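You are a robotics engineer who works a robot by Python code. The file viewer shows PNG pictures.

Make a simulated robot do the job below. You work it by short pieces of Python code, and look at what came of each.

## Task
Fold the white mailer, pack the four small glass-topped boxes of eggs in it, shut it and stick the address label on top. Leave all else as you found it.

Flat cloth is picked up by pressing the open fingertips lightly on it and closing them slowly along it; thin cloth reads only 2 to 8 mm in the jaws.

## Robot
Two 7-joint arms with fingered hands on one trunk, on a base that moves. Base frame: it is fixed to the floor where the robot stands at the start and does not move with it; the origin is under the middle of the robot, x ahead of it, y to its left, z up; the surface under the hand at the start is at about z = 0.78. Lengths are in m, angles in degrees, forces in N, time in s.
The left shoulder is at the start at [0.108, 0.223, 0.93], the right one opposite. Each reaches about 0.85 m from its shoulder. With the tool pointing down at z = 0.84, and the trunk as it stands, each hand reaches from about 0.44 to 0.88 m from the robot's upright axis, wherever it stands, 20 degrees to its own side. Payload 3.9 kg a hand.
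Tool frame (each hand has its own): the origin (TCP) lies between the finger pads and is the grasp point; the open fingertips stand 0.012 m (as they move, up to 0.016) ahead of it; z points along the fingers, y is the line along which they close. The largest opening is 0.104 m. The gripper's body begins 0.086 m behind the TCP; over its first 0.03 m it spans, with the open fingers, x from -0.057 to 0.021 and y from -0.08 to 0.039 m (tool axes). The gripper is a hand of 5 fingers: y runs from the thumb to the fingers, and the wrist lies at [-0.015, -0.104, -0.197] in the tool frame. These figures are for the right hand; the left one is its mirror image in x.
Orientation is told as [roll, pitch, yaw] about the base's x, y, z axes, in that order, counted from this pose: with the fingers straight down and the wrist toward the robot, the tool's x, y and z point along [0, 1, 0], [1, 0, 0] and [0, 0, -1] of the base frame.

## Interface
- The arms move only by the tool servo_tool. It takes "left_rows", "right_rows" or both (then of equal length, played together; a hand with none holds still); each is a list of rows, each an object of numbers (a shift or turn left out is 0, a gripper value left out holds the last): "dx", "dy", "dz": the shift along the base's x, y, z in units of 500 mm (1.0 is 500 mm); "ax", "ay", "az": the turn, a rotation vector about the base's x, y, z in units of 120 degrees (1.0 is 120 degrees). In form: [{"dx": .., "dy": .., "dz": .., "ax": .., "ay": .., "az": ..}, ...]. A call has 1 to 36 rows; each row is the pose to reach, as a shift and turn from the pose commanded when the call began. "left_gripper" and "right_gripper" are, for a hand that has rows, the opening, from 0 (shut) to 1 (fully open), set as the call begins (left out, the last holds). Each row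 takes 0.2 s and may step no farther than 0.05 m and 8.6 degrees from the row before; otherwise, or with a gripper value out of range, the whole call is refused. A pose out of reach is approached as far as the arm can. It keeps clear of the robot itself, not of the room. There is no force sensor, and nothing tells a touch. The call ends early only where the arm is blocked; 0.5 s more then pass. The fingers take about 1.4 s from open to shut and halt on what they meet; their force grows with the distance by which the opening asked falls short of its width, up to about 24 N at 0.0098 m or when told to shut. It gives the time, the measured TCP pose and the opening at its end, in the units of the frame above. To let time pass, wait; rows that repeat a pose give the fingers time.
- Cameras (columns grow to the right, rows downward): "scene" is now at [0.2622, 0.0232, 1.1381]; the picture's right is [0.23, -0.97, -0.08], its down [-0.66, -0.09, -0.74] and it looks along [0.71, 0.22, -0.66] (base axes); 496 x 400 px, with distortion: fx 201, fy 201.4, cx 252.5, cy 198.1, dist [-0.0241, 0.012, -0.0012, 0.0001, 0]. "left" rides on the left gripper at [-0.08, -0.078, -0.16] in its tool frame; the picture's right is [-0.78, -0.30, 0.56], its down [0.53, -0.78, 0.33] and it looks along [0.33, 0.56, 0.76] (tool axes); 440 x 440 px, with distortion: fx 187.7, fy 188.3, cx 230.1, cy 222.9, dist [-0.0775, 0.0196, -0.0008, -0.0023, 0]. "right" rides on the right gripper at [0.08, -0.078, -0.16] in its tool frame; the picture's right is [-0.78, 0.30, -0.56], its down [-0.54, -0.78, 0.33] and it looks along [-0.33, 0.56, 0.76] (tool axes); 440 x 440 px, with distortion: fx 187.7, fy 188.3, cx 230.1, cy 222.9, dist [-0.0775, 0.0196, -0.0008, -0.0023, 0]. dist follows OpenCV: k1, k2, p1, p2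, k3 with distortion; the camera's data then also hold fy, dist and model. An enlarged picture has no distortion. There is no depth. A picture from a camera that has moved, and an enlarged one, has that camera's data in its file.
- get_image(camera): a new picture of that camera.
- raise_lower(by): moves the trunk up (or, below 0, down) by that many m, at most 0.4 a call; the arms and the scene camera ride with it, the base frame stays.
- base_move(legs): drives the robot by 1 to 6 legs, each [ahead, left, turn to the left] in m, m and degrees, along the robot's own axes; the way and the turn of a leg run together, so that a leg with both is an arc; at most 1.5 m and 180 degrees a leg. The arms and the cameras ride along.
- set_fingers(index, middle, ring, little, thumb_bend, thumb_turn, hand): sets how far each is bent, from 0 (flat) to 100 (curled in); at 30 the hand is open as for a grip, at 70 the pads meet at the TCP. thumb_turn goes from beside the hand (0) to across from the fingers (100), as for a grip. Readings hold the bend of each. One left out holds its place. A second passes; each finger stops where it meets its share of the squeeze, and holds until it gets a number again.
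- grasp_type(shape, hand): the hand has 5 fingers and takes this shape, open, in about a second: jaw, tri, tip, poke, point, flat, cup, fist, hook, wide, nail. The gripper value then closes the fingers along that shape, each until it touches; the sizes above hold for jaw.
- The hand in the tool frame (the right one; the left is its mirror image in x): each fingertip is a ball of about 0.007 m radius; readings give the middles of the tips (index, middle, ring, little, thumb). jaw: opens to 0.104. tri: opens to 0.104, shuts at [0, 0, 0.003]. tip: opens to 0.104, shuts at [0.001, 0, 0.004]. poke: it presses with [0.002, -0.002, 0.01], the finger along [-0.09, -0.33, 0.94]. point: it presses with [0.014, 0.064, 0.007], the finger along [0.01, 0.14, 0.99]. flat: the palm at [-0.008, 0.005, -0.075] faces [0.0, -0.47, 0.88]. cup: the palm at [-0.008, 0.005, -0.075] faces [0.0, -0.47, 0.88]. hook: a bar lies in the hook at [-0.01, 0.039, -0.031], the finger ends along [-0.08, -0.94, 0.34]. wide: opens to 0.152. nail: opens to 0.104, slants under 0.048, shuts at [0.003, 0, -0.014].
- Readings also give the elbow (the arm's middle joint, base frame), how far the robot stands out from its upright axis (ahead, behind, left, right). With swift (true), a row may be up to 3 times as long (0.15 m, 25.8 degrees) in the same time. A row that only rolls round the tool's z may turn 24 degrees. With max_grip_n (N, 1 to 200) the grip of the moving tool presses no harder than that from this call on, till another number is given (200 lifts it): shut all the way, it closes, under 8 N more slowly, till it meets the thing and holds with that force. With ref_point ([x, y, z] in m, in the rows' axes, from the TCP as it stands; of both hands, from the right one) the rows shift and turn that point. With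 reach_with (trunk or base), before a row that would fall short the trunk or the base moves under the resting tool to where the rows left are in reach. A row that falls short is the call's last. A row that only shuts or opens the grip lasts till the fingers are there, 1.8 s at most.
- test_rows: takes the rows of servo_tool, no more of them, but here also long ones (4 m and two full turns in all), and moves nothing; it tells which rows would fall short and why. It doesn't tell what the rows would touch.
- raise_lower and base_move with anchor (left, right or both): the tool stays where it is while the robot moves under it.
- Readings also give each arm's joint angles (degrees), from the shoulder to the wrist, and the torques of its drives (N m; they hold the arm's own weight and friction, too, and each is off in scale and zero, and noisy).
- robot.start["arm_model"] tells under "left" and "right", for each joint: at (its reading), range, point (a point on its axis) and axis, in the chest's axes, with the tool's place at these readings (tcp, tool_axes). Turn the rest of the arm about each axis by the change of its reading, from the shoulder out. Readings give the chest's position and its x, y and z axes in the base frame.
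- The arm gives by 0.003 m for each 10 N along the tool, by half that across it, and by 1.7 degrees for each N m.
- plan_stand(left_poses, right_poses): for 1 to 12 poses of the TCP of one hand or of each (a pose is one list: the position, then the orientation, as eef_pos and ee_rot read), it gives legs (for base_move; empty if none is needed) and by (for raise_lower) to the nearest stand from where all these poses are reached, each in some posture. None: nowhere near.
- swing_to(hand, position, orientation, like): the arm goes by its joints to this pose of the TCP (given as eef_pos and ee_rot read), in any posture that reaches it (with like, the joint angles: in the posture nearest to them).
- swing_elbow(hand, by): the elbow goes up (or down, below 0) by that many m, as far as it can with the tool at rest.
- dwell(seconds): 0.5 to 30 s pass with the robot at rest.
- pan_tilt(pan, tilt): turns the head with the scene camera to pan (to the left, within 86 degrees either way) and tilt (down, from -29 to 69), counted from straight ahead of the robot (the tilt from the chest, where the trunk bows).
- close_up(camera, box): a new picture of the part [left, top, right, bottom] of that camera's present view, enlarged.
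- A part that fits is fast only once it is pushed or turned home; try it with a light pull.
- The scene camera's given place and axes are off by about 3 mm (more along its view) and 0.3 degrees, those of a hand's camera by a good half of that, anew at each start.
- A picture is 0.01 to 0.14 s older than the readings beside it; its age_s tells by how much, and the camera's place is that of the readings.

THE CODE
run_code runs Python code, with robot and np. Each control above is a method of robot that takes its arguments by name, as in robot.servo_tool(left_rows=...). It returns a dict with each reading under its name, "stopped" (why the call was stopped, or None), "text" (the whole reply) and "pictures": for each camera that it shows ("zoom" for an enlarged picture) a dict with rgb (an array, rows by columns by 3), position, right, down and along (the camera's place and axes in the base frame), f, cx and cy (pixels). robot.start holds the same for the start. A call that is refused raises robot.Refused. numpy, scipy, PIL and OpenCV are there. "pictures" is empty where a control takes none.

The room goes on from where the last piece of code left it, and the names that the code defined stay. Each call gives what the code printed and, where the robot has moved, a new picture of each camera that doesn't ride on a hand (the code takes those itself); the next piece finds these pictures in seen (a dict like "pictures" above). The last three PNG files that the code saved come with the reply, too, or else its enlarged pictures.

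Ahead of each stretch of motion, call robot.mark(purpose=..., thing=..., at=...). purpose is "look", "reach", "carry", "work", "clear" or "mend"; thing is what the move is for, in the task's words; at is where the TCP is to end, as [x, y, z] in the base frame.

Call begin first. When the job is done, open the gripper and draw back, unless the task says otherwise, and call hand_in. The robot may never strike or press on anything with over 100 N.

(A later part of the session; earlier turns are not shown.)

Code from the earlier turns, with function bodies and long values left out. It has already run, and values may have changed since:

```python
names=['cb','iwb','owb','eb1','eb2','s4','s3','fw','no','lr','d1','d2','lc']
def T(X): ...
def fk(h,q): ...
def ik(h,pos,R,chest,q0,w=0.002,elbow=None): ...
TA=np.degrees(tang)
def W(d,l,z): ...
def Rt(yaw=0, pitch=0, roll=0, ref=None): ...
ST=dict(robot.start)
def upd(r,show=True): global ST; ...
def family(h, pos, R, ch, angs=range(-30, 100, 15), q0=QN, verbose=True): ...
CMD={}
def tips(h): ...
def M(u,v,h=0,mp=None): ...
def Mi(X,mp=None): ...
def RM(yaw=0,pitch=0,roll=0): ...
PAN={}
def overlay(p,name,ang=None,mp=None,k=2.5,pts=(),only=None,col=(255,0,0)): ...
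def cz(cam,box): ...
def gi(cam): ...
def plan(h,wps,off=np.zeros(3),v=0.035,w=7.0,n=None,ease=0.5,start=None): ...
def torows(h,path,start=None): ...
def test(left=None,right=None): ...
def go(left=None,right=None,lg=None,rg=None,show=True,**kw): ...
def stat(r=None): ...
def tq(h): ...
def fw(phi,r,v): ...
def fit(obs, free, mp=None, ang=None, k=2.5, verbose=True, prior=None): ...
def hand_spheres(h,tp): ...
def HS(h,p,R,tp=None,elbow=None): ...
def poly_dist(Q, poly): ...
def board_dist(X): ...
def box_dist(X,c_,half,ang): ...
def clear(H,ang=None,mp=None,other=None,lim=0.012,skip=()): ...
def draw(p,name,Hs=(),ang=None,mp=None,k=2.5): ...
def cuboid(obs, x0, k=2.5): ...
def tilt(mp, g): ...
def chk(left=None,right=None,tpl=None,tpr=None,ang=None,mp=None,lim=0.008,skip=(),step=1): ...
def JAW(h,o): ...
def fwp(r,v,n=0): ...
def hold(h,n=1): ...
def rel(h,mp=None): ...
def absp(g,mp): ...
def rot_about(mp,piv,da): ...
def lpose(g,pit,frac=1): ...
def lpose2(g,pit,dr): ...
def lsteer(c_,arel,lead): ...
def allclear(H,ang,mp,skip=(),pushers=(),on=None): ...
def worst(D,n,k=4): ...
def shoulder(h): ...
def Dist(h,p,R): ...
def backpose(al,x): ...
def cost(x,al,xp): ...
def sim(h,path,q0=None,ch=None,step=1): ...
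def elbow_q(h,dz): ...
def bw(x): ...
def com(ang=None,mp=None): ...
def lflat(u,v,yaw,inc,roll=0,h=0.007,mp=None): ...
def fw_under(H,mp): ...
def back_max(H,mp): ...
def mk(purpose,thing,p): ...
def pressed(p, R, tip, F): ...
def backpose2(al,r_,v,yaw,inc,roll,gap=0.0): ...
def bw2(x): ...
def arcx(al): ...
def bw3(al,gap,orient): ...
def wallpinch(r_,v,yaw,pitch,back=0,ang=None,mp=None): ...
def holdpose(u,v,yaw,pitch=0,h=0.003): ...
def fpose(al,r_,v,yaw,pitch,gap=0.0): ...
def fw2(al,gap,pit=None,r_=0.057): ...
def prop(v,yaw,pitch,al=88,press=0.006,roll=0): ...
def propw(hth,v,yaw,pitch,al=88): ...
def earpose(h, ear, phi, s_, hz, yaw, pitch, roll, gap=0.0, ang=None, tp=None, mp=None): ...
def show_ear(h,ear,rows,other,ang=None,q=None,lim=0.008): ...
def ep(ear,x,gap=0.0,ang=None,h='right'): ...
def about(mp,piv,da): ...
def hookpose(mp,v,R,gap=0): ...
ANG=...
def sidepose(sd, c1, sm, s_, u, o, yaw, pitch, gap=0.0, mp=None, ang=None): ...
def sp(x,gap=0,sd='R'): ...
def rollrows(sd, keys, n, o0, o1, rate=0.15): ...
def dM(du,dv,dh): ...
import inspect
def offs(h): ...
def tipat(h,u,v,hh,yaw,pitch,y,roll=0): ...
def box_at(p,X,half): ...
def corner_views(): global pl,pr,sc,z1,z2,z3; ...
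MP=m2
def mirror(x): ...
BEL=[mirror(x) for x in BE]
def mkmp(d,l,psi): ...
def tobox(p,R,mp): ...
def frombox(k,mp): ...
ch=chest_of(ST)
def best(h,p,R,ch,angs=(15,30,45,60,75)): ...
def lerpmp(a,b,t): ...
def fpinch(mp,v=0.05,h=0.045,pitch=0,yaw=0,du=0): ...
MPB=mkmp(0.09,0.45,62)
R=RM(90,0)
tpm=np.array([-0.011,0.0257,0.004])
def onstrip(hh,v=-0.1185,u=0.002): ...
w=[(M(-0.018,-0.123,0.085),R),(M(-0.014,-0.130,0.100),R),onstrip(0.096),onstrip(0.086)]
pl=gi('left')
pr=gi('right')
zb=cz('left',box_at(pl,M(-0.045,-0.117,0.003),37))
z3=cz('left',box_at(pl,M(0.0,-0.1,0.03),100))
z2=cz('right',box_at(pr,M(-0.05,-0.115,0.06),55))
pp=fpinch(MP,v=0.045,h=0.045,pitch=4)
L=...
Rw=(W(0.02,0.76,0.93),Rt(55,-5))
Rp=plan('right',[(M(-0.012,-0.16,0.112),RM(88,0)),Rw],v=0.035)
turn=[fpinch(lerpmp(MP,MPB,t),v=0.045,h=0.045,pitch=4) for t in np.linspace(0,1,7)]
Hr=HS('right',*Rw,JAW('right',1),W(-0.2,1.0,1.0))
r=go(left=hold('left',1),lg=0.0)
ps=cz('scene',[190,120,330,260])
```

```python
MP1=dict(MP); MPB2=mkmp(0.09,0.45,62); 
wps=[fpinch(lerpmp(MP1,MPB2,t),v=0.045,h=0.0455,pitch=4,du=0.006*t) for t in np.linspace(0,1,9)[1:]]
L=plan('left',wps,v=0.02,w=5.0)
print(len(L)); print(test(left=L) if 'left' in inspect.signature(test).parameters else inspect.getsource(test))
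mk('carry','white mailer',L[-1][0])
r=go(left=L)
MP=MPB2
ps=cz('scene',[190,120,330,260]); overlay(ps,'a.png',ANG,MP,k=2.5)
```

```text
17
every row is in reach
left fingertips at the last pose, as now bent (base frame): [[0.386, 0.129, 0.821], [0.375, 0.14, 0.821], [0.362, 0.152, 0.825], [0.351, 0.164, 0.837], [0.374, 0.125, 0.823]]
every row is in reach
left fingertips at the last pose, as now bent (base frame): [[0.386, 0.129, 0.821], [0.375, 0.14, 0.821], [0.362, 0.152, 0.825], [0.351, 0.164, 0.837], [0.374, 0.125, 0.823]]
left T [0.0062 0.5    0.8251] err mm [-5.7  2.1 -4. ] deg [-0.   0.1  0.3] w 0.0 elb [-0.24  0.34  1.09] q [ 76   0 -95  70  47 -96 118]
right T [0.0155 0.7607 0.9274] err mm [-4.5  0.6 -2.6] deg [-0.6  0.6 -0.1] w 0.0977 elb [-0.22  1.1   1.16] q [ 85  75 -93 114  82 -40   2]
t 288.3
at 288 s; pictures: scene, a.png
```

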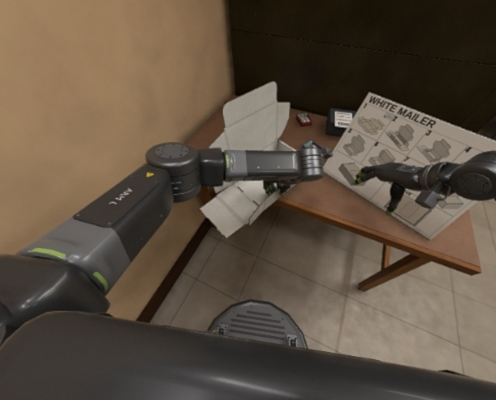

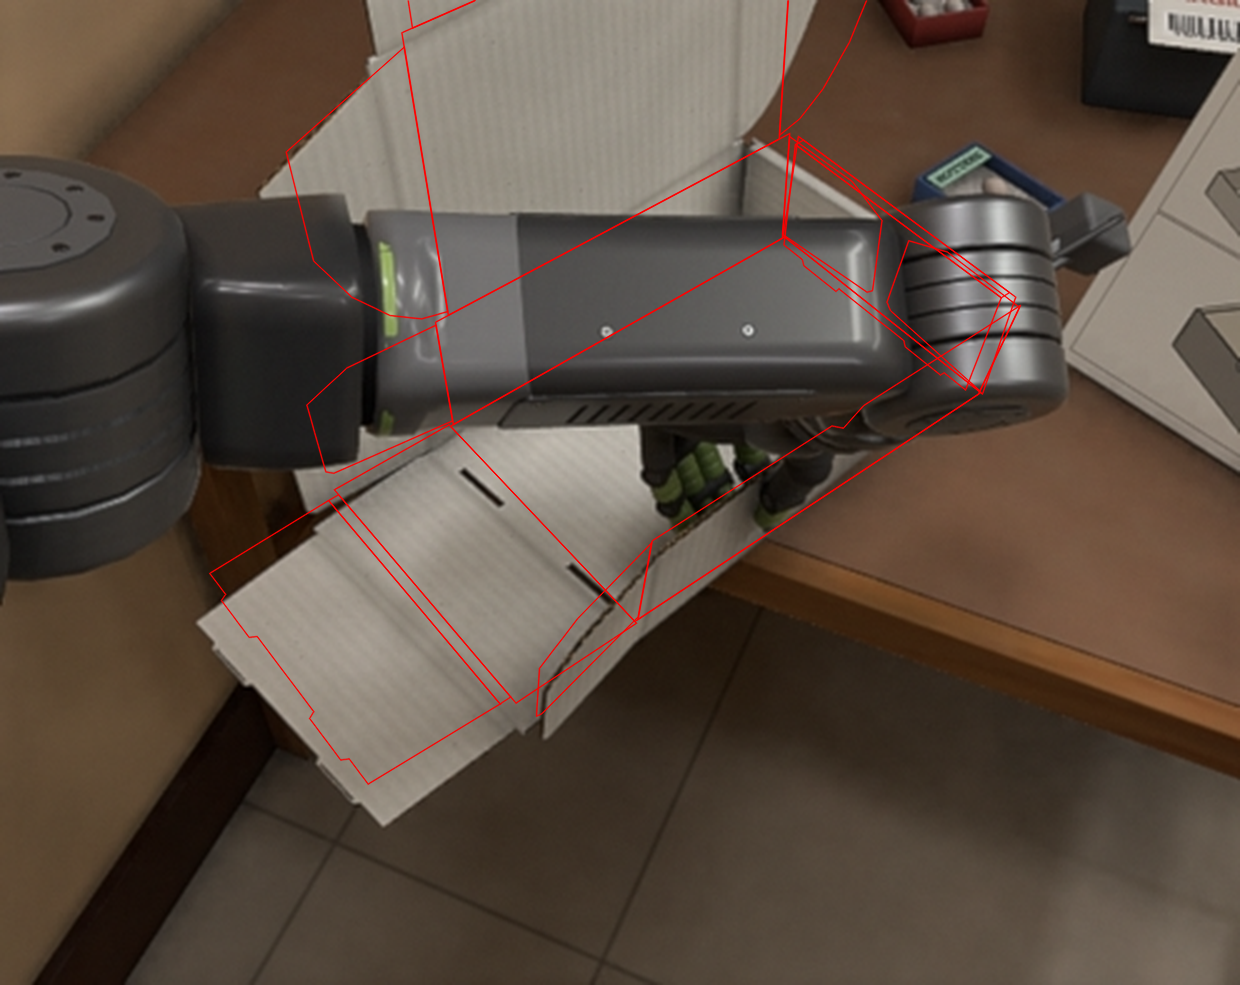

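```python
print(PAN['duL']['poly'][:,:2].tolist(),PAN['lid']['poly'][:,:2].tolist(),PAN['tuck']['poly'][:,:2].tolist())
pl=gi('left')
obs=[(ps,'inL',(0.0755,0.2805),(197,623)),(ps,'inL',(-0.0755,0.2805),(384,826)),(ps,'outL',(0.0828,0.2005),(314,529)),(ps,'outL',(-0.0828,0.2005),(523,735)),
(ps,'floor',(0.06,0.119),(462,470)),(ps,'floor',(0.027,0.119),(502,505)),(ps,'floor',(-0.027,0.119),(570,566)),(ps,'outR',(0.0828,-0.2005),(753,140)),(ps,'lid',(0.3158,0.1205),(369,63))]
m2,a2=fit(obs,['x','y','a','outL','back'],MP,ANG)
MP=m2; ANG['back']=a2['back']; ANG['outL']=a2['outL']
print('com',T(com()[0]))
overlay(ps,'a.png',ANG,MP,k=2.5); overlay(pl,'b.png',ANG,MP,k=2.5)
```

```text
[[0.159, 0.1155], [0.163, 0.131], [0.175, 0.148], [0.197, 0.166], [0.2268, 0.1806], [0.286, 0.1806], [0.309, 0.1155]] [[0.1565, -0.1155], [0.3158, -0.1155], [0.3158, 0.1155], [0.1565, 0.1155]] [[0.3158, -0.11], [0.366, -0.11], [0.38, -0.104], [0.386, -0.09], [0.386, 0.09], [0.38, 0.104], [0.366, 0.11], [0.3158, 0.11]]
{'x': 463.5, 'y': 167.2, 'a': 50.2, 'outL': -1.1, 'back': 86.1} res [ 0.4  0.2 -0.8  0.7  1.1 -0.7  0.1 -1.3  0.2 -0.5  0.1 -0.3  0.2 -0.3  0.8 -0.3 -1.7  2.6] centreT [0.079  0.4413 0.7836] rel 66.9
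com [0.0803 0.4101 0.8542]
at 290 s; pictures: a.png, b.png
```

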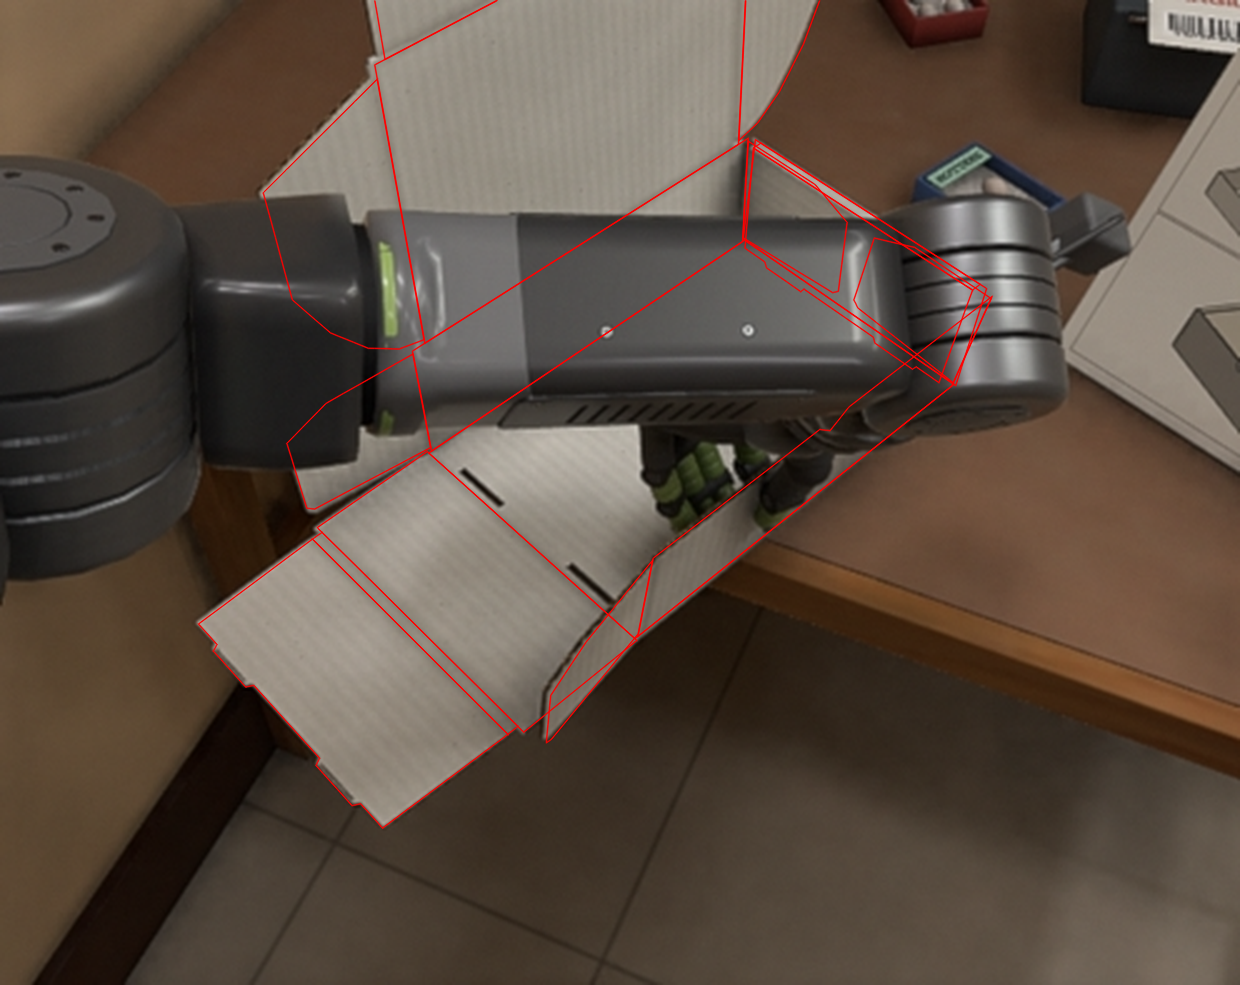

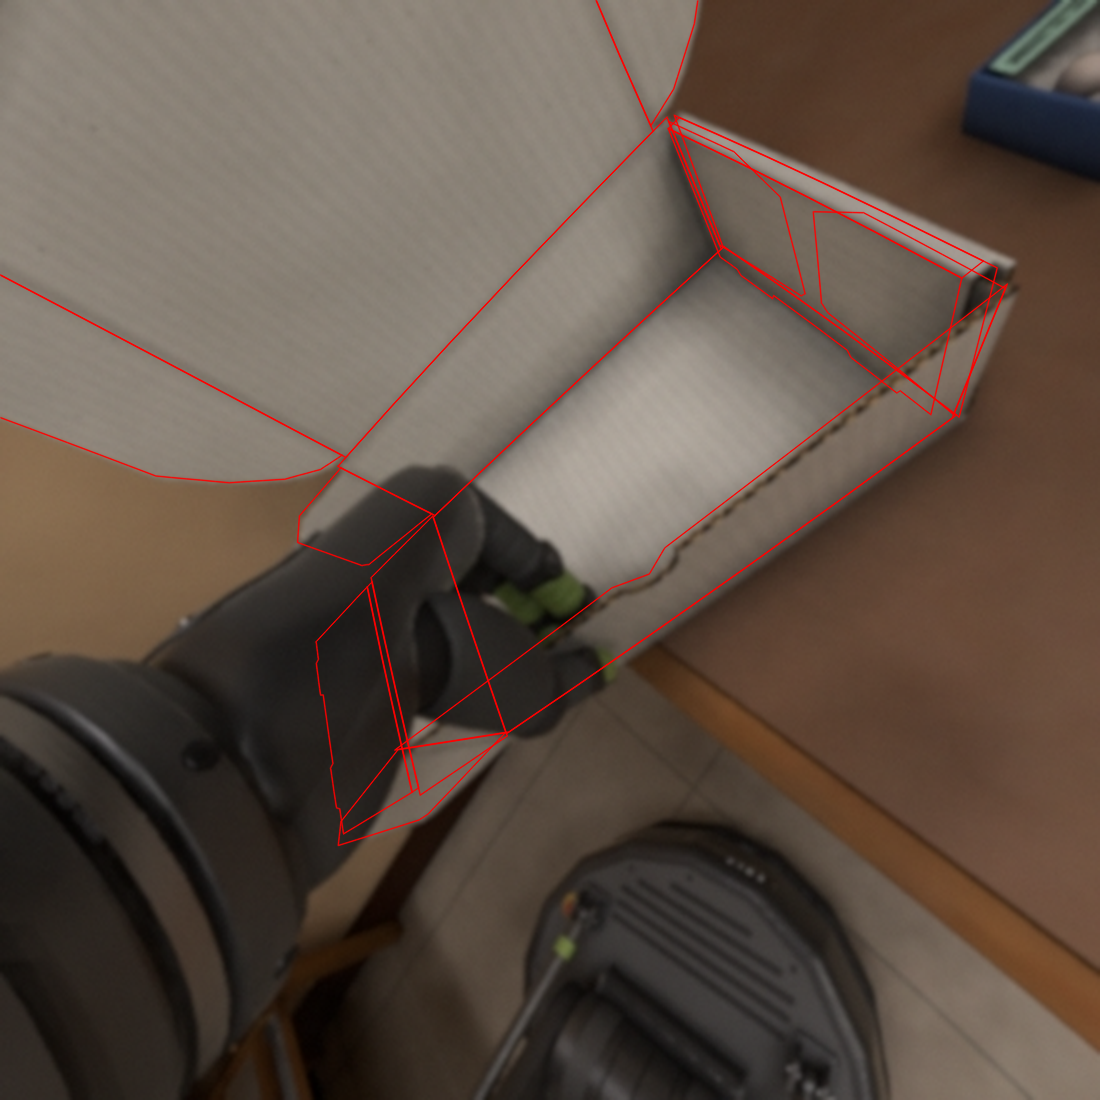

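```python
ANG.update(front=84,outL=0)
b0=(-7,)+BEL[0][1:]
pe,Re=earpose('left','beL',*b0,gap=0.014)[:2]; print(Mi(pe))
p0,R0=CMD['left']
L1=[(p0+np.array([0,0,z]),R0) for z in(0.004,0.02,0.045)]
L2=plan('left',[(M(-0.07,0.09,0.125),RM(-22,-3)),(M(-0.02,0.19,0.13),RM(-55,-16,-6)),(M(0.06,0.265,0.085),RM(-85,-26,-17)),(pe+dM(0,0.05,0.012),Re),(pe,Re)],v=0.04,w=7.5,start=L1[-1])
HOLD=(M(0.003,-0.04,-0.010),RM(0,0))
Rp=plan('right',[(W(0.05,0.66,0.92),RM(-6,-2)),(M(-0.012,-0.04,0.115),RM(0,0)),(M(0.002,-0.04,0.075),RM(0,0)),(M(0.003,-0.04,0.02),RM(0,0))],v=0.035)+[(M(0.003,-0.04,0.006),RM(0,0)),(M(0.003,-0.04,-0.004),RM(0,0)),HOLD]
Rp=hold('right',len(L2)-len(Rp))+Rp if len(L2)>len(Rp) else Rp
print(len(L2),len(Rp))
chk(L1+L2,hold('right',3)+Rp,tpl=JAW('left',0.3),tpr=JAW('right',1),lim=0.012)
sim('left',L1+L2,step=3)
```

```text
[0.1239 0.181  0.024 ]
17 17
0 {'L': {'front:thumb': 11, 'front:thumbT': 7}}
1 {'L': {'front:thumb': 10, 'front:thumbT': 5}}
2 {'L': {'front:thumbT': 11}}
16 {'R': {'floor:indexT': 9, 'floor:middleT': 9, 'floor:thumbT': 9}}
17 {'R': {'floor:index': 5, 'floor:indexT': -5, 'floor:middle': 7, 'floor:middleT': -5, 'floor:ring': 10, 'floor:ringT': -1, 'floor:thumb': 7, 'floor:thumbT': -5, 'back:middle': 11, 'back:ringT': 12, 'table:index': 9, 'table:indexT': -2, 'table:middle': 10, 'table:middleT': -2, 'table:ringT': 2, 'table:thumb': 10, 'table:thumbT': -2}}
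18 {'R': {'floor:index': -5, 'floor:indexT': -2, 'floor:middle': -3, 'floor:middleT': -2, 'floor:ring': 0, 'floor:ringT': -6, 'floor:littleT': 8, 'floor:thumb': -3, 'floor:thumbT': -4, 'back:middle': 10, 'back:ring': 12, 'back:ringT': 12, 'table:index': -1, 'table:indexT': -7, 'table:middle': 0, 'table:middleT': -7, 'table:ring': 3, 'table:ringT': -7, 'table:littleT': 11, 'table:thumb': 0, 'table:thumbT': -8}}
19 {'R': {'floor:index': -8, 'floor:indexT': 4, 'floor:middle': -8, 'floor:middleT': 4, 'floor:ring': -6, 'floor:ringT': 0, 'floor:little': 11, 'floor:littleT': 2, 'floor:thumb': -9, 'floor:thumbT': 2, 'back:middle': 10, 'back:ring': 11, 'table:index': -7, 'table:indexT': -7, 'table:middle': -6, 'table:middleT': -7, 'table:ring': -3, 'table:ringT': -7, 'table:littleT': 5, 'table:thumb': -6, 'table:thumbT': -8}}
end q {'left': array([  68.,   48., -102.,   60.,    3.,   44.,   84.]), 'right': array([ 71.,   5., -87.,  34.,  95., -39., -30.])}
0 [ 76.  -1. -94.  68.  48. -95. 117.] [-0.23  0.34  1.09] 
3 [  81.    3.  -93.   77.   49. -100.  116.] [-0.23  0.32  1.12] 
6 [ 85.  19. -98. 106.  41. -96. 111.] [-0.27  0.24  1.14] 
9 [  86.   41. -105.  126.   23.  -77.  103.] [-0.35  0.15  1.15] 
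12 [  84.   65. -111.  126.    7.  -36.   92.] [-0.48  0.09  1.15] 
15 [  72.   74. -103.  106.    1.   12.   84.] [-0.54  0.09  1.14] 
18 [  68.   51. -102.   64.    3.   44.   84.] [-0.42  0.12  1.09] 
19 [  68.   48. -102.   60.    3.   44.   84.] [-0.41  0.13  1.08] 
min elbow l 0.086
at 290 s; pictures: none, as the robot has not moved
```

```python
pre=(pe+dM(-0.01,0.06,0.03),Re)
ok=best('left',*pre,ch,angs=(20,35,50)); 
for a,v in ok.items(): print(a,v[0].round(),T(v[3][3]).round(2))
qs=ok[35][0]
top=(M(-0.085,0.06,0.125),RM(-8,0))
q0=ik('left',*top,ch,np.array(ST['left_joint angles']))[0]
for t in np.linspace(0,1,11):
    q=q0+(qs-q0)*t; x,Rx,pts=fk('left',q); p=ch[0]+ch[1]@x; R=ch[1]@Rx; el=ch[0]+ch[1]@pts[3]
    print(round(t,1),Mi(p).round(3),T(el).round(2),clear(HS('left',p,R,JAW('left',0.3),el),ANG,MP,HS('right',*CMD['right']),lim=0.03))
def earpath(ear,tab,gaps,v=0.016,start=None,ang=None):
    return plan('left',[earpose('left',ear,*x,gap=g,ang=ang)[:2] for x,g in zip(tab,gaps)],v=v,w=5,start=start)
B=earpath('beL',[b0]+BEL[1:],np.linspace(0,-0.011,7),start=(pe,Re)); print(len(B))
q=sim('left',B,q0=qs,step=3)
```

```text
20 [ 22.  39. -12.  76. 106. -65. -56.] [-0.5   0.18  0.95]
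35 [ 21.  32.  -2.  76.  96. -73. -55.] [-0.49  0.21  0.93]
50 [ 23.  40. -14.  76. 108. -64. -57.] [-0.5   0.18  0.95]
0.0 [-0.085  0.06   0.125] [-0.23  1.13  1.13] {}
0.1 [-0.11   0.076  0.105] [-0.25  1.06  1.1 ] {'front:index': 20, 'front:indexT': 14, 'front:middle': 23, 'front:middleT': 15, 'front:ringT': 21}
0.2 [-0.126  0.089  0.095] [-0.26  1.    1.07] {'front:index': 11, 'front:indexT': 16, 'front:middle': 3, 'front:middleT': 7, 'front:ring': 7, 'front:ringT': 4, 'front:little': 26, 'front:littleT': 18, 'feL:ring': 25, 'feL:ringT': 18, 'feL:littleT': 23}
0.3 [-0.131  0.101  0.092] [-0.28  0.95  1.04] {'front:index': 12, 'front:indexT': 26, 'front:middle': -2, 'front:middleT': 14, 'front:ring': -5, 'front:ringT': 1, 'front:little': 12, 'front:littleT': 5, 'feL:middle': 29, 'feL:middleT': 27, 'feL:ring': 16, 'feL:ringT': 12, 'feL:little': 19, 'feL:littleT': 10}
0.4 [-0.124  0.112  0.091] [-0.3   0.9   1.01] {'front:index': 10, 'front:indexT': 25, 'front:middle': -5, 'front:middleT': 12, 'front:ring': -8, 'front:ringT': -2, 'front:little': 12, 'front:littleT': 5, 'feL:middle': 24, 'feL:middleT': 21, 'feL:ring': 14, 'feL:ringT': 7, 'feL:little': 17, 'feL:littleT': 8}
0.5 [-0.105  0.123  0.089] [-0.33  0.86  0.99] {'front:index': 5, 'front:indexT': 11, 'front:middle': -8, 'front:middleT': -2, 'front:ring': 5, 'front:ringT': -1, 'front:little': 26, 'front:littleT': 20, 'front:thumbT': 29, 'lid:wrist': 26, 'tuck:wrist': 23, 'feL:index': 24, 'feL:indexT': 21, 'feL:middle': 16, 'feL:middleT': 8, 'feL:ring': 15, 'feL:ringT': 5, 'feL:little': 29, 'feL:littleT': 21, 'feL:thumbT': 24, 'duL:wrist': 26}
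0.6 [-0.076  0.136  0.085] [-0.36  0.84  0.97] {'front:index': 7, 'front:indexT': 0, 'front:middle': 16, 'front:middleT': 10, 'front:ring': 29, 'front:ringT': 24, 'lid:wrist': 13, 'tuck:wrist': 18, 'feL:index': 15, 'feL:indexT': 5, 'feL:middle': 21, 'feL:middleT': 11, 'feL:ringT': 24, 'feL:thumbT': 19, 'duL:flange': 5, 'duL:wrist': -15, 'duL:arm': 28}
0.7 [-0.038  0.152  0.077] [-0.39  0.82  0.95] {'duL:palm': 0, 'duL:flange': -10, 'duL:wrist': -9}
0.8 [0.007 0.174 0.069] [-0.42  0.81  0.94] {'back:palm': 24, 'back:ring': 28, 'back:little': 17, 'lid:palm': 21, 'lid:ring': 28, 'lid:little': 22, 'beL:palm': 18, 'beL:ring': 26, 'beL:little': 10, 'duL:palm': -9, 'duL:middle': 29, 'duL:ring': 13, 'duL:little': 0}
0.9 [0.058 0.203 0.06 ] [-0.46  0.82  0.93] {'beL:index': 29, 'beL:middle': 12, 'beL:middleT': 22, 'beL:ring': -5, 'beL:ringT': 6, 'beL:little': 1, 'beL:littleT': -3, 'duL:palm': 10, 'duL:index': 15, 'duL:middle': 8, 'duL:ring': 12, 'duL:little': 29}
1.0 [0.114 0.241 0.054] [-0.49  0.84  0.93] {'beL:index': 22, 'beL:indexT': 17, 'beL:middle': 24, 'beL:middleT': 22}
15
0 [ 30.  26.  -7.  63.  93. -71. -60.] [-0.43  0.82  0.93] 
3 [ 18.  25.  -6.  83.  85. -60. -50.] [-0.49  0.79  0.9 ] 
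6 [  9.  20.  -7.  97.  64. -45. -40.] [-0.52  0.75  0.88] 
9 [  6.   5.  -5. 103.  33. -42. -30.] [-0.51  0.69  0.86] 
12 [  8. -13.  -3.  99.   2. -40. -26.] [-0.47  0.64  0.87] 
14 [ 11. -20.  -0.  94. -11. -38. -23.] [-0.44  0.63  0.88] 
min elbow l 0.633
at 290 s; pictures: none, as the robot has not moved
```

```python
print(T(MP['c']),W(0,0,0))
import types
used={}
for k,f in list(globals().items()):
    if isinstance(f,types.FunctionType) and f.__code__.co_filename.startswith('code'):
        def names(co):
            s_=set(co.co_names)
            for c_ in co.co_consts:
                if isinstance(c_,types.CodeType): s_|=names(c_)
            return s_
        for n in names(f.__code__):
            if n in globals() and not callable(globals()[n]) and not isinstance(globals()[n],types.ModuleType): used.setdefault(n,[]).append(k)
print(used)
```

```text
[0.079  0.482  0.7836] [0.5153 0.6125 0.    ]
{'robot': ['zoom', 'swing', 'cz', 'gi', 'test', 'go', 'mk'], 'outer': ['tri'], 'OB': ['add', 'res'], 'cams': ['unpack', 'res'], 'mir': ['res'], 'CE': ['C'], 'ed': ['T', 'W'], 'O': ['T', 'W'], 'el': ['T', 'W'], 'R0T': ['rpy2R', 'R2rpy', 'Rt'], 'AM': ['fk', 'ik', 'family', 'shoulder', 'elbow_q'], 'x': ['ik', 'fit', 'cuboid', 'elbow_q'], 'TA': ['Rt', 'fit', 'clear', 'cuboid', 'lsteer', 'allclear', 'mkmp'], 'ST': ['upd', 'chest_at', 'meas', 'tips', 'stat', 'tq', 'HS', 'chk', 'shoulder', 'sim', 'elbow_q', 'show_ear'], 'CMD': ['sync', 'swing', 'plan', 'torows', 'go', 'stat', 'chk', 'hold', 'rel', 'elbow_q', 'offs'], 'MP': ['M', 'Mi', 'RM', 'PW', 'fit', 'clear', 'rel', 'lpose', 'backpose', 'cost', 'backpose2', 'prop', 'propw', 'earpose', 'show_ear', 'sidepose', 'corner_views'], 'PAN': ['panel', 'panT', 'overlay', 'clear', 'allclear', 'com', 'earpose'], 'sd': ['f_'], 'c_':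 ['PW'], 'ANG': ['PW', 'fit', 'clear', 'backpose', 'fw_under', 'back_max', 'backpose2', 'fpose', 'prop', 'propw', 'earpose', 'hookpose', 'sidepose', 'corner_views'], 'UF': ['fw', 'tilt', 'fwp', 'backpose', 'fw_under', 'backpose2', 'wallpinch', 'fpose', 'earpose', 'fpinch'], 'FLEN': ['hand_spheres'], 'MCP': ['hand_spheres'], 'roll': ['poly_dist', 'com'], 'BRD': ['board_dist'], 'OBS': ['clear', 'allclear'], 'ZT': ['cuboid'], 'CMDyaw': ['lpose'], 'Gp': ['lpose', 'lpose2'], 'piv': ['lpose'], 'MPa': ['lpose2'], 'G': ['lsteer'], 'TT': ['backpose', 'bw'], 'FLAT': ['cost'], 'SK': ['cost'], 'FLL': ['lflat'], 'MF': ['lflat'], 'TTr': ['backpose2', 'bw2', 'bw3'], 'ARC2': ['arcx'], 'TH': ['fpose', 'fw2', 'propw'], 'JO': ['prop', 'propw'], 'ch': ['show_ear'], 'JC': ['hookpose'], 'pl': ['corner_views'], 'z1': ['corner_views'], 'z2': ['corner_views'], 'sc': ['corner_views'], 'z3': ['corner_views'], 'pr': ['corner_views'], 'R': ['onstrip'], 'tpm': ['onstrip']}
at 290 s; pictures: none, as the robot has not moved
```

```python
el=np.array([np.sin(np.radians(TA)),-np.cos(np.radians(TA)),0])
def T(X,O=O.copy(),ed=ed.copy(),el=el.copy()): X=np.asarray(X); return np.stack([(X-O)@ed,(X-O)@el,X[...,2]],-1)
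def W(d,l,z,O=O.copy(),ed=ed.copy(),el=el.copy()): return O+d*ed+l*el+np.array([0,0,z])
print(T(MP['c']))
print('now'); fam=family('left',*CMD['left'],ch,angs=(20,40,60,80,100),q0=np.array(ST['left_joint angles']))
print('top'); fam=family('left',*top,ch,angs=(20,40,60,80),q0=np.array(ST['left_joint angles']))
L2=plan('left',[(M(-0.07,0.09,0.125),RM(-22,-3)),(M(-0.02,0.19,0.13),RM(-55,-16,-6)),(M(0.06,0.265,0.085),RM(-85,-26,-17)),(pe+dM(0,0.05,0.012),Re),(pe,Re)],v=0.04,w=7.5,start=L1[-1])
for a_ in(20,40):
    print('from swivel',a_); qq=sim('left',L2[2:]+B,q0=fam[a_][0],step=3)
print('from now'); qq=sim('left',L1+L2+B,step=3)
```

```text
[0.079  0.4413 0.7836]
now
  20 [  52.   -8.  -57.   67.    4. -106.   93.] err 0.000 0.0 elbow [-0.28  0.39  0.99] D 0.55
  40 [  53.   -7.  -58.   67.    5. -106.   94.] err 0.000 0.0 elbow [-0.28  0.39  0.99] D 0.55
  60 [  62.   -3.  -73.   67.   24. -103.  105.] err 0.000 0.0 elbow [-0.26  0.36  1.03] D 0.55
  80 [ 73.  -2. -90.  67.  42. -97. 114.] err 0.000 0.0 elbow [-0.24  0.35  1.08] D 0.55
  100 [  82.   -3. -105.   67.   57.  -89.  121.] err 0.000 0.0 elbow [-0.23  0.35  1.12] D 0.55
top
  20 [  67.    1.  -72.   81.   26. -115.  104.] err 0.000 0.0 elbow [-0.25  0.34  1.05] D 0.50
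  40 [  67.    1.  -72.   81.   26. -115.  104.] err 0.000 0.0 elbow [-0.25  0.34  1.05] D 0.50
  60 [  67.    1.  -72.   81.   26. -115.  104.] err 0.000 0.0 elbow [-0.25  0.34  1.05] D 0.50
  80 [  78.    3.  -87.   81.   43. -108.  115.] err 0.000 0.0 elbow [-0.24  0.32  1.11] D 0.50
from swivel 20
0 [  67.   11.  -76.   97.   26. -110.   97.] [-0.27  0.28  1.05] 
3 [ 64.  33. -79. 121.  20. -93.  88.] [-0.35  0.18  1.05] 
6 [ 60.  59. -81. 129.  16. -56.  78.] [-0.47  0.11  1.09] 
9 [  72.   73. -102.  114.   24.   -4.   64.] [-0.53  0.09  1.14] 
12 [  77.   57. -116.   73.   14.   41.   76.] [-0.44  0.1   1.12] 
15 [  74.   47. -114.   63.   16.   43.   77.] [-0.4   0.13  1.1 ] 
18 [  70.   54. -107.   83.   19.   23.   66.] [-0.44  0.11  1.1 ] 
21 [ 42.  54. -71.  97.  14.  -4.  52.] [-0.48  0.13  1.03] 
24 [ 28.  42. -55. 103.  -4. -27.  53.] [-0.49  0.18  0.96] 
27 [ 30.  29. -54.  99. -14. -47.  51.] [-0.44  0.23  0.93] 
29 [ 33.  23. -54.  94. -17. -53.  50.] [-0.42  0.25  0.92] 
min elbow l 0.086
from swivel 40
0 [  67.   11.  -76.   97.   26. -110.   97.] [-0.27  0.28  1.05] 
3 [ 64.  33. -79. 121.  20. -93.  88.] [-0.35  0.18  1.05] 
6 [ 60.  59. -81. 129.  16. -56.  78.] [-0.47  0.11  1.09] 
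9 [  72.   73. -102.  114.   24.   -4.   64.] [-0.53  0.09  1.14] 
12 [  77.   57. -116.   73.   14.   41.   76.] [-0.44  0.1   1.12] 
15 [  74.   47. -114.   63.   16.   43.   77.] [-0.4   0.13  1.1 ] 
18 [  70.   54. -107.   83.   19.   23.   66.] [-0.44  0.11  1.1 ] 
21 [ 42.  54. -71.  97.  14.  -4.  52.] [-0.48  0.13  1.03] 
24 [ 28.  42. -55. 103.  -4. -27.  53.] [-0.49  0.18  0.96] 
27 [ 30.  29. -54.  99. -14. -47.  51.] [-0.44  0.23  0.93] 
29 [ 33.  23. -54.  94. -17. -53.  50.] [-0.42  0.25  0.92] 
min elbow l 0.086
from now
0 [ 76.  -1. -94.  68.  48. -95. 117.] [-0.23  0.34  1.09] 
3 [  81.    3.  -93.   77.   49. -100.  116.] [-0.23  0.32  1.12] 
6 [ 85.  19. -98. 106.  41. -96. 111.] [-0.27  0.24  1.14] 
9 [  86.   41. -105.  126.   23.  -77.  103.] [-0.35  0.15  1.15] 
12 [  84.   65. -111.  126.    7.  -36.   92.] [-0.48  0.09  1.15] 
15 [  72.   74. -103.  106.    1.   12.   84.] [-0.54  0.09  1.14] 
18 [  68.   51. -102.   64.    3.   44.   84.] [-0.42  0.12  1.09] 
21 [  67.   51. -101.   69.    3.   37.   83.] [-0.42  0.12  1.09] 
24 [ 58.  56. -90.  89.   6.  13.  72.] [-0.46  0.11  1.07] 
27 [ 38.  51. -67. 100.  -5. -12.  66.] [-0.49  0.14  1.01] 
30 [ 35.  41. -64. 103. -14. -36.  64.] [-0.46  0.17  0.97] 
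33 [ 39.  29. -65.  96. -15. -53.  60.] [-0.41  0.22  0.95] 
34 [ 40.  27. -65.  94. -15. -55.  59.] [-0.4   0.23  0.95] 
min elbow l 0.086
at 290 s; pictures: none, as the robot has not moved
```

```python
L2=plan('left',[(M(-0.06,0.09,0.115),RM(-22,-3)),(M(-0.01,0.17,0.11),RM(-52,-14,-6)),(M(0.055,0.235,0.075),RM(-80,-24,-16)),(M(0.108,0.228,0.04),Re),(pe,Re)],v=0.04,w=7.5,start=L1[-1])
print(len(L2)); chk(L1+L2,None,tpl=JAW('left',0.2),lim=0.02)
qq=sim('left',L1+L2,step=2)
for i in(7,9,11):
    print(i,Mi(L2[i][0])); fam=family('left',*L2[i],ch,angs=(70,45,20),q0=sim('left',L1+L2[:i+1],step=99))
    sim('left',L2[i:]+B,q0=fam[20][0],step=4)
```

```text
17
0 {'L': {'front:indexT': 15, 'front:middleT': 16, 'front:ringT': 20, 'front:thumb': 7, 'front:thumbT': 1}}
1 {'L': {'front:indexT': 17, 'front:middleT': 18, 'front:thumb': 5, 'front:thumbT': 0}}
2 {'L': {'front:thumbT': 8}}
3 {'L': {'front:thumbT': 11}}
4 {'L': {'front:thumbT': 20}}
15 {'L': {'beL:ringT': 16}}
16 {'L': {'beL:index': 17, 'beL:indexT': 16, 'beL:middle': 7, 'beL:middleT': 6, 'beL:ring': 13, 'beL:ringT': 11}}
17 {'L': {'beL:index': 5, 'beL:indexT': 7, 'beL:middle': 11, 'beL:middleT': 12}}
18 {'L': {'beL:index': 10, 'beL:indexT': 8, 'beL:thumbT': 18}}
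19 {'L': {'beL:index': 18, 'beL:indexT': 16}}
end q {'left': array([ 66.,  48., -99.,  60.,  -0.,  44.,  86.]), 'right': array([ 85.,  74., -93., 113.,  83., -39.,   1.])}
0 [ 76.  -1. -94.  68.  48. -95. 117.] [-0.23  0.34  1.09] 
2 [ 80.  -0. -92.  71.  50. -99. 116.] [-0.23  0.34  1.11] 
4 [ 82.   8. -95.  87.  47. -99. 114.] [-0.24  0.29  1.12] 
6 [ 84.  19. -99. 104.  40. -94. 110.] [-0.27  0.24  1.14] 
8 [  85.   32. -103.  116.   29.  -82.  106.] [-0.32  0.18  1.14] 
10 [  84.   46. -108.  124.   17.  -65.   99.] [-0.38  0.13  1.14] 
12 [  82.   60. -110.  121.    8.  -38.   94.] [-0.45  0.1   1.14] 
14 [  75.   68. -106.  112.   -1.   -8.   92.] [-0.5   0.09  1.14] 
16 [  68.   64. -100.   91.   -1.   22.   87.] [-0.49  0.1   1.11] 
18 [ 66.  52. -99.  66.  -0.  43.  86.] [-0.43  0.12  1.09] 
19 [ 66.  48. -99.  60.  -0.  44.  86.] [-0.41  0.13  1.08] 
min elbow l 0.09
7 [-0.0071  0.1729  0.1085]
0 [ 76.  -1. -94.  68.  48. -95. 117.] [-0.23  0.34  1.09] 
10 [  84.   46. -108.  124.   17.  -65.   99.] [-0.38  0.13  1.14] 
min elbow l 0.129
  70 [ 51.  45. -69. 123.  15. -72.  74.] err 0.000 0.0 elbow [-0.43  0.14  1.03] D 0.34
  45 [ 30.  34. -44. 123.  11. -77.  54.] err 0.000 0.0 elbow [-0.46  0.2   0.95] D 0.34
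  20 [ 18.  19. -26. 123.   6. -80.  33.] err 0.000 0.0 elbow [-0.47  0.28  0.89] D 0.34
0 [ 18.  19. -26. 124.   6. -80.  33.] [-0.47  0.28  0.89] 
4 [  8.  43. -14. 112.  64. -44.  -5.] [-0.56  0.19  0.94] 
8 [ 29.  31. -12.  66. 100. -67. -60.] [-0.45  0.21  0.94] 
12 [ 23.  30. -13.  76.  95. -59. -54.] [-0.48  0.22  0.92] 
16 [ 10.  26. -13.  97.  66. -39. -36.] [-0.52  0.26  0.89] 
20 [  6.   3.  -8. 103.  20. -40. -22.] [-0.51  0.38  0.86] 
24 [ 11. -16.  -4.  94. -12. -39. -17.] [-0.45  0.48  0.87] 
min elbow l 0.187
9 [0.0199 0.1999 0.0939]
0 [ 76.  -1. -94.  68.  48. -95. 117.] [-0.23  0.34  1.09] 
12 [  82.   60. -110.  121.    8.  -38.   94.] [-0.45  0.1   1.14] 
min elbow l 0.099
  70 [ 43.  58. -64. 121.  22. -44.  63.] err 0.000 0.0 elbow [-0.5   0.11  1.05] D 0.35
  45 [ 19.  44. -31. 121.  29. -53.  36.] err 0.000 0.0 elbow [-0.52  0.17  0.96] D 0.35
  20 [  8.  18.  -7. 121.  29. -68.   6.] err 0.000 0.0 elbow [-0.52  0.3   0.87] D 0.35
0 [  8.  18.  -7. 121.  30. -68.   6.] [-0.52  0.3   0.87] 
4 [ 14.  27.   3.  91.  82. -68. -43.] [-0.51  0.25  0.9 ] 
8 [ 30.  22.  -1.  63.  87. -74. -60.] [-0.43  0.25  0.92] 
12 [ 14.  19.   0.  89.  75. -60. -49.] [-0.49  0.29  0.88] 
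16 [  6.   6.  -2. 102.  44. -46. -38.] [-0.51  0.37  0.86] 
20 [  8. -16.   1.  99.   3. -40. -31.] [-0.47  0.48  0.87] 
22 [ 11. -23.   3.  94. -10. -37. -29.] [-0.44  0.51  0.89] 
min elbow l 0.238
11 [0.0469 0.2269 0.0793]
0 [ 76.  -1. -94.  68.  48. -95. 117.] [-0.23  0.34  1.09] 
14 [  75.   68. -106.  112.   -1.   -8.   92.] [-0.5   0.09  1.14] 
min elbow l 0.09
  70 [ 29.  63. -49. 112.  59. -21.  17.] err 0.000 0.0 elbow [-0.55  0.11  1.04] D 0.39
  45 [  9.  44. -16. 112.  63. -42.  -4.] err 0.000 0.0 elbow [-0.56  0.18  0.95] D 0.39
  20 [  6.  18.   6. 112.  56. -67. -21.] err 0.000 0.0 elbow [-0.53  0.3   0.88] D 0.39
0 [  6.  19.   6. 112.  57. -67. -21.] [-0.53  0.3   0.87] 
4 [ 28.  21.   6.  66.  83. -79. -60.] [-0.43  0.26  0.92] 
8 [ 22.  17.   5.  76.  78. -73. -55.] [-0.45  0.28  0.89] 
12 [  9.   8.   4.  97.  59. -56. -47.] [-0.5   0.35  0.86] 
16 [  5.  -9.   2. 103.  24. -45. -40.] [-0.49  0.45  0.86] 
20 [ 11. -23.   3.  94. -10. -37. -29.] [-0.44  0.51  0.89] 
min elbow l 0.255
at 290 s; pictures: none, as the robot has not moved
```

```python
pc,Rc=CMD['left']
L1=[(pc+np.array([0,0,z])+dM(du,0,0),Rc) for z,du in((0.001,0.0),(0.008,-0.001),(0.028,-0.002),(0.052,0))]
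La=plan('left',[(M(-0.06,0.09,0.115),RM(-22,-3)),(M(-0.007,0.175,0.108),RM(-53,-14,-6))],v=0.04,w=7.5,start=L1[-1],ease=0.7)
Ra=hold('right',5)+plan('right',[(W(0.06,0.63,0.915),RM(-4,-2))],v=0.035)
chk(L1+La,Ra,tpl=JAW('left',0.3),tpr=JAW('right',1),lim=0.02,skip=('front',))
mk('reach','back left ear of the mailer',pe)
r=go(left=L1+La,right=Ra,lg=0.3)
dz=0.96-ST['left_elbow'][2]; print(dz)
r=upd(robot.swing_elbow(hand='left',by=float(dz)),False); stat(r)
ps=cz('scene',[190,120,330,260]); overlay(ps,'a.png',ANG,MP,k=2.5)
```

```text
end q {'left': array([  84.,   46., -108.,  124.,   18.,  -66.,   99.]), 'right': array([ 85.,  49., -93.,  95.,  84., -43.,   1.])}
left T [-0.0874  0.378   0.8894] err mm [-2.2  1.8 -2.2] deg [0.3 0.5 0. ] w 0.031 elb [-0.38  0.13  1.14] q [  85   46 -108  124   18  -67  100]
right T [0.0569 0.6314 0.9111] err mm [-3.4 -0.5 -3.9] deg [-1.   0.5 -0.2] w 0.0977 elb [-0.13  1.    1.15] q [ 86  50 -94  97  83 -43   3]
t 293.6 
-0.18320000000000003
left T [-0.0875  0.3777  0.8895] err mm [-2.2  2.1 -2.1] deg [0.1 0.7 0.1] w 0.031 elb [-0.45  0.19  0.96] q [ 34  38 -48 124  13 -78  58]
right T [0.0565 0.6313 0.9113] err mm [-3.7 -0.3 -3.7] deg [-1.   0.5 -0.2] w 0.0977 elb [-0.13  1.    1.15] q [ 86  50 -94  97  83 -44   3]
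t 295.5
at 296 s; pictures: scene, a.png
```

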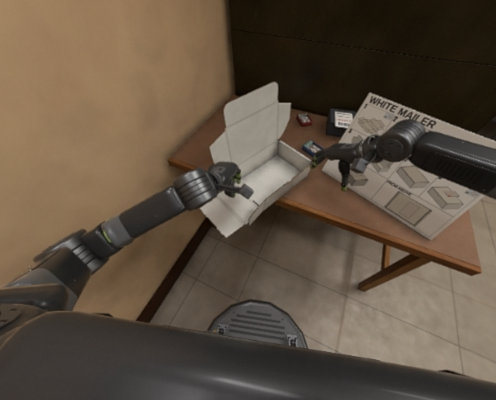

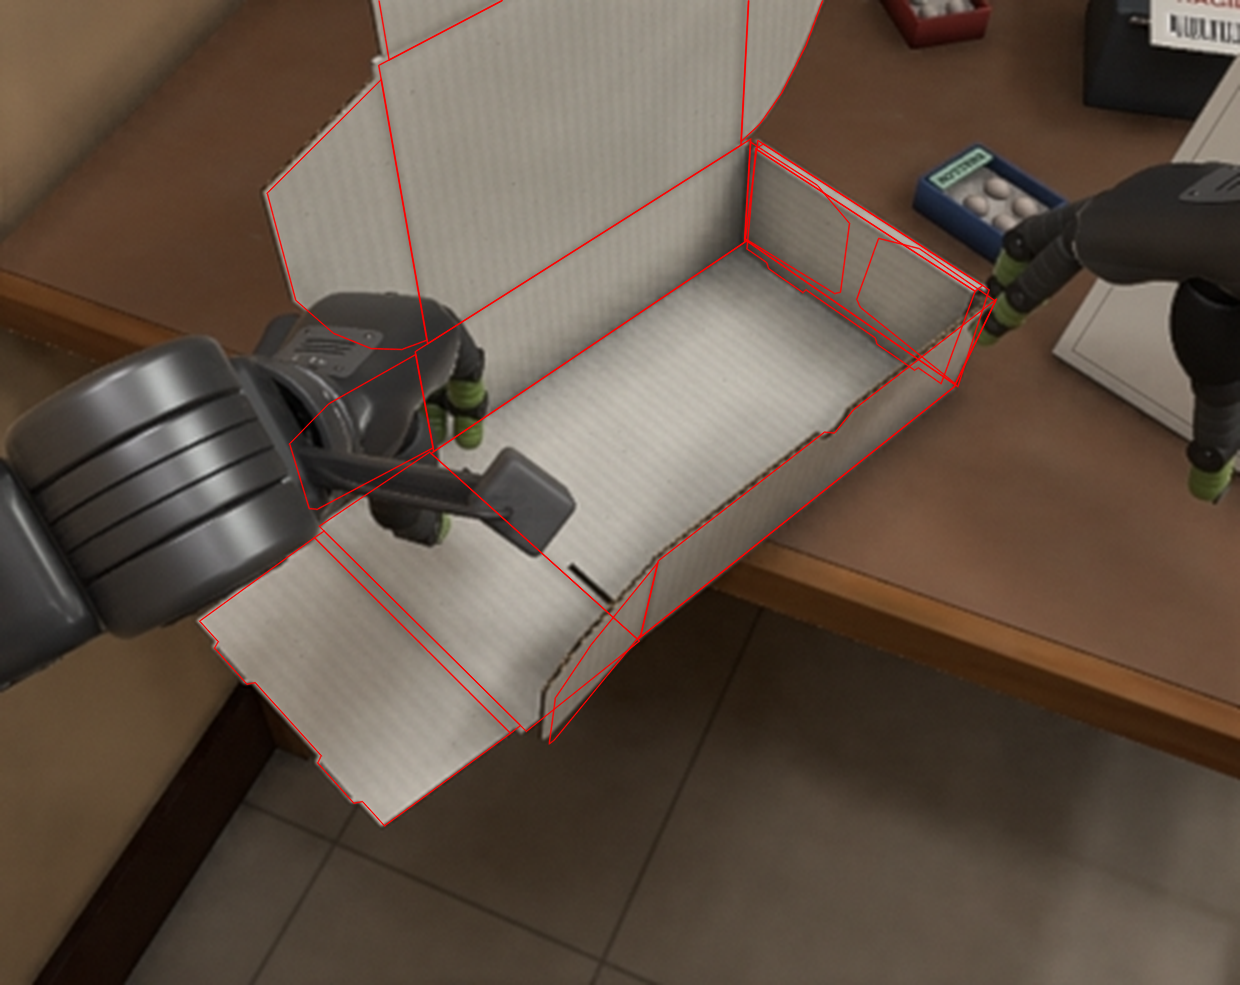

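```python
cx=np.array([0.003,0,0])
Lb=plan('left',[(M(0.055,0.24,0.075),RM(-80,-24,-16)),(M(0.116,0.236,0.042),Re),(pe+np.array([0.002,0,0.002]),Re)],v=0.035,w=7,ease=0.6)
HOLD=(M(-0.002,-0.04,-0.007)+cx,RM(0,0))
Rb=plan('right',[(M(-0.018,-0.04,0.115)+cx,RM(0,0)),(M(-0.002,-0.04,0.078)+cx,RM(0,0)),(M(-0.001,-0.04,0.022)+cx,RM(0,0))],v=0.035,ease=0.7)+[(M(-0.001,-0.04,0.008)+cx,RM(0,0)),(M(-0.001,-0.04,-0.001)+cx,RM(0,0)),HOLD]
print(len(Lb),len(Rb))
chk(Lb,Rb,tpl=JAW('left',0.05),tpr=JAW('right',1),lim=0.009,skip=('floor',))
print(robot.test_rows(left_rows=torows('left',Lb))['text'][:100],robot.test_rows(right_rows=torows('right',Rb))['text'][:100])
```

```text
10 12
9 {'R': {'table:indexT': 0, 'table:middleT': 0, 'table:ringT': 4, 'table:thumbT': 0}}
10 {'R': {'table:index': 2, 'table:indexT': -7, 'table:middle': 3, 'table:middleT': -7, 'table:ring': 6, 'table:ringT': -5, 'table:thumb': 3, 'table:thumbT': -8}}
11 {'R': {'table:index': -4, 'table:indexT': -7, 'table:middle': -3, 'table:middleT': -7, 'table:ring': 0, 'table:ringT': -7, 'table:littleT': 8, 'table:thumb': -3, 'table:thumbT': -8}}
end q {'left': array([ 38.,  38., -36.,  60., 119., -57., -66.]), 'right': array([ 71.,   6., -88.,  36.,  96., -39., -30.])}
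every row is in reach
left fingertips at the last pose, as now bent (base frame): [[0.413, 0.361, 0. every row is in reach
right fingertips at the last pose, as now bent (base frame): [[0.525, 0.187, 0
at 298 s; pictures: scene
```

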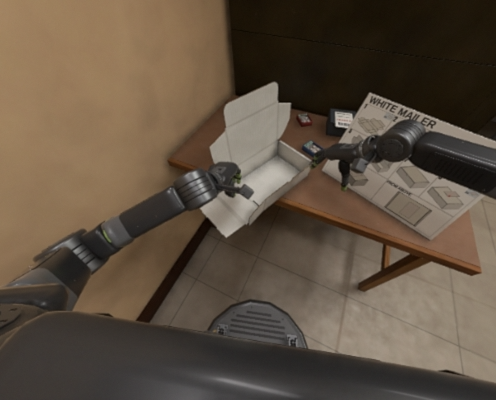

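```python
r=go(left=Lb,right=Rb,lg=0.0)
print(Mi(tips('left')).round(4)); print(Mi(tips('right')).round(4),tq('right'))
ps=cz('scene',[190,120,330,260]); overlay(ps,'a.png',ANG,MP,k=2.5)
pl=gi('left'); overlay(pl,'b.png',ANG,MP,k=2.5)
pr=gi('right'); overlay(pr,'c.png',ANG,MP,k=2.5)
```

```text
left T [-0.0417  0.256   0.8061] err mm [-4.4  1.  -3.5] deg [0.6 0.2 0.1] w 0.0 elb [-0.44  0.2   0.95] q [ 34  32 -21  61 105 -64 -62]
right T [0.1129 0.4551 0.7924] err mm [-4.   4.1 15.8] deg [ 1.  -2.   0.2] w 0.0993 elb [-0.11  0.78  1.07] q [ 72  10 -89  44  93 -37 -24]
t 304.1 
[[0.1154 0.1805 0.0233]
 [0.1308 0.1772 0.0169]
 [0.1475 0.1735 0.0152]
 [0.1662 0.1738 0.0207]
 [0.1238 0.1835 0.0207]]
[[ 0.0591 -0.0299  0.0074]
 [ 0.0572 -0.0466  0.0073]
 [ 0.0605 -0.0643  0.0114]
 [ 0.0573 -0.0793  0.0307]
 [-0.0575 -0.0376  0.0046]] [ 3.83 -0.1  -2.38 -2.05 -1.13 -1.35 -0.02]
at 304 s; pictures: scene, a.png, b.png, c.png
```

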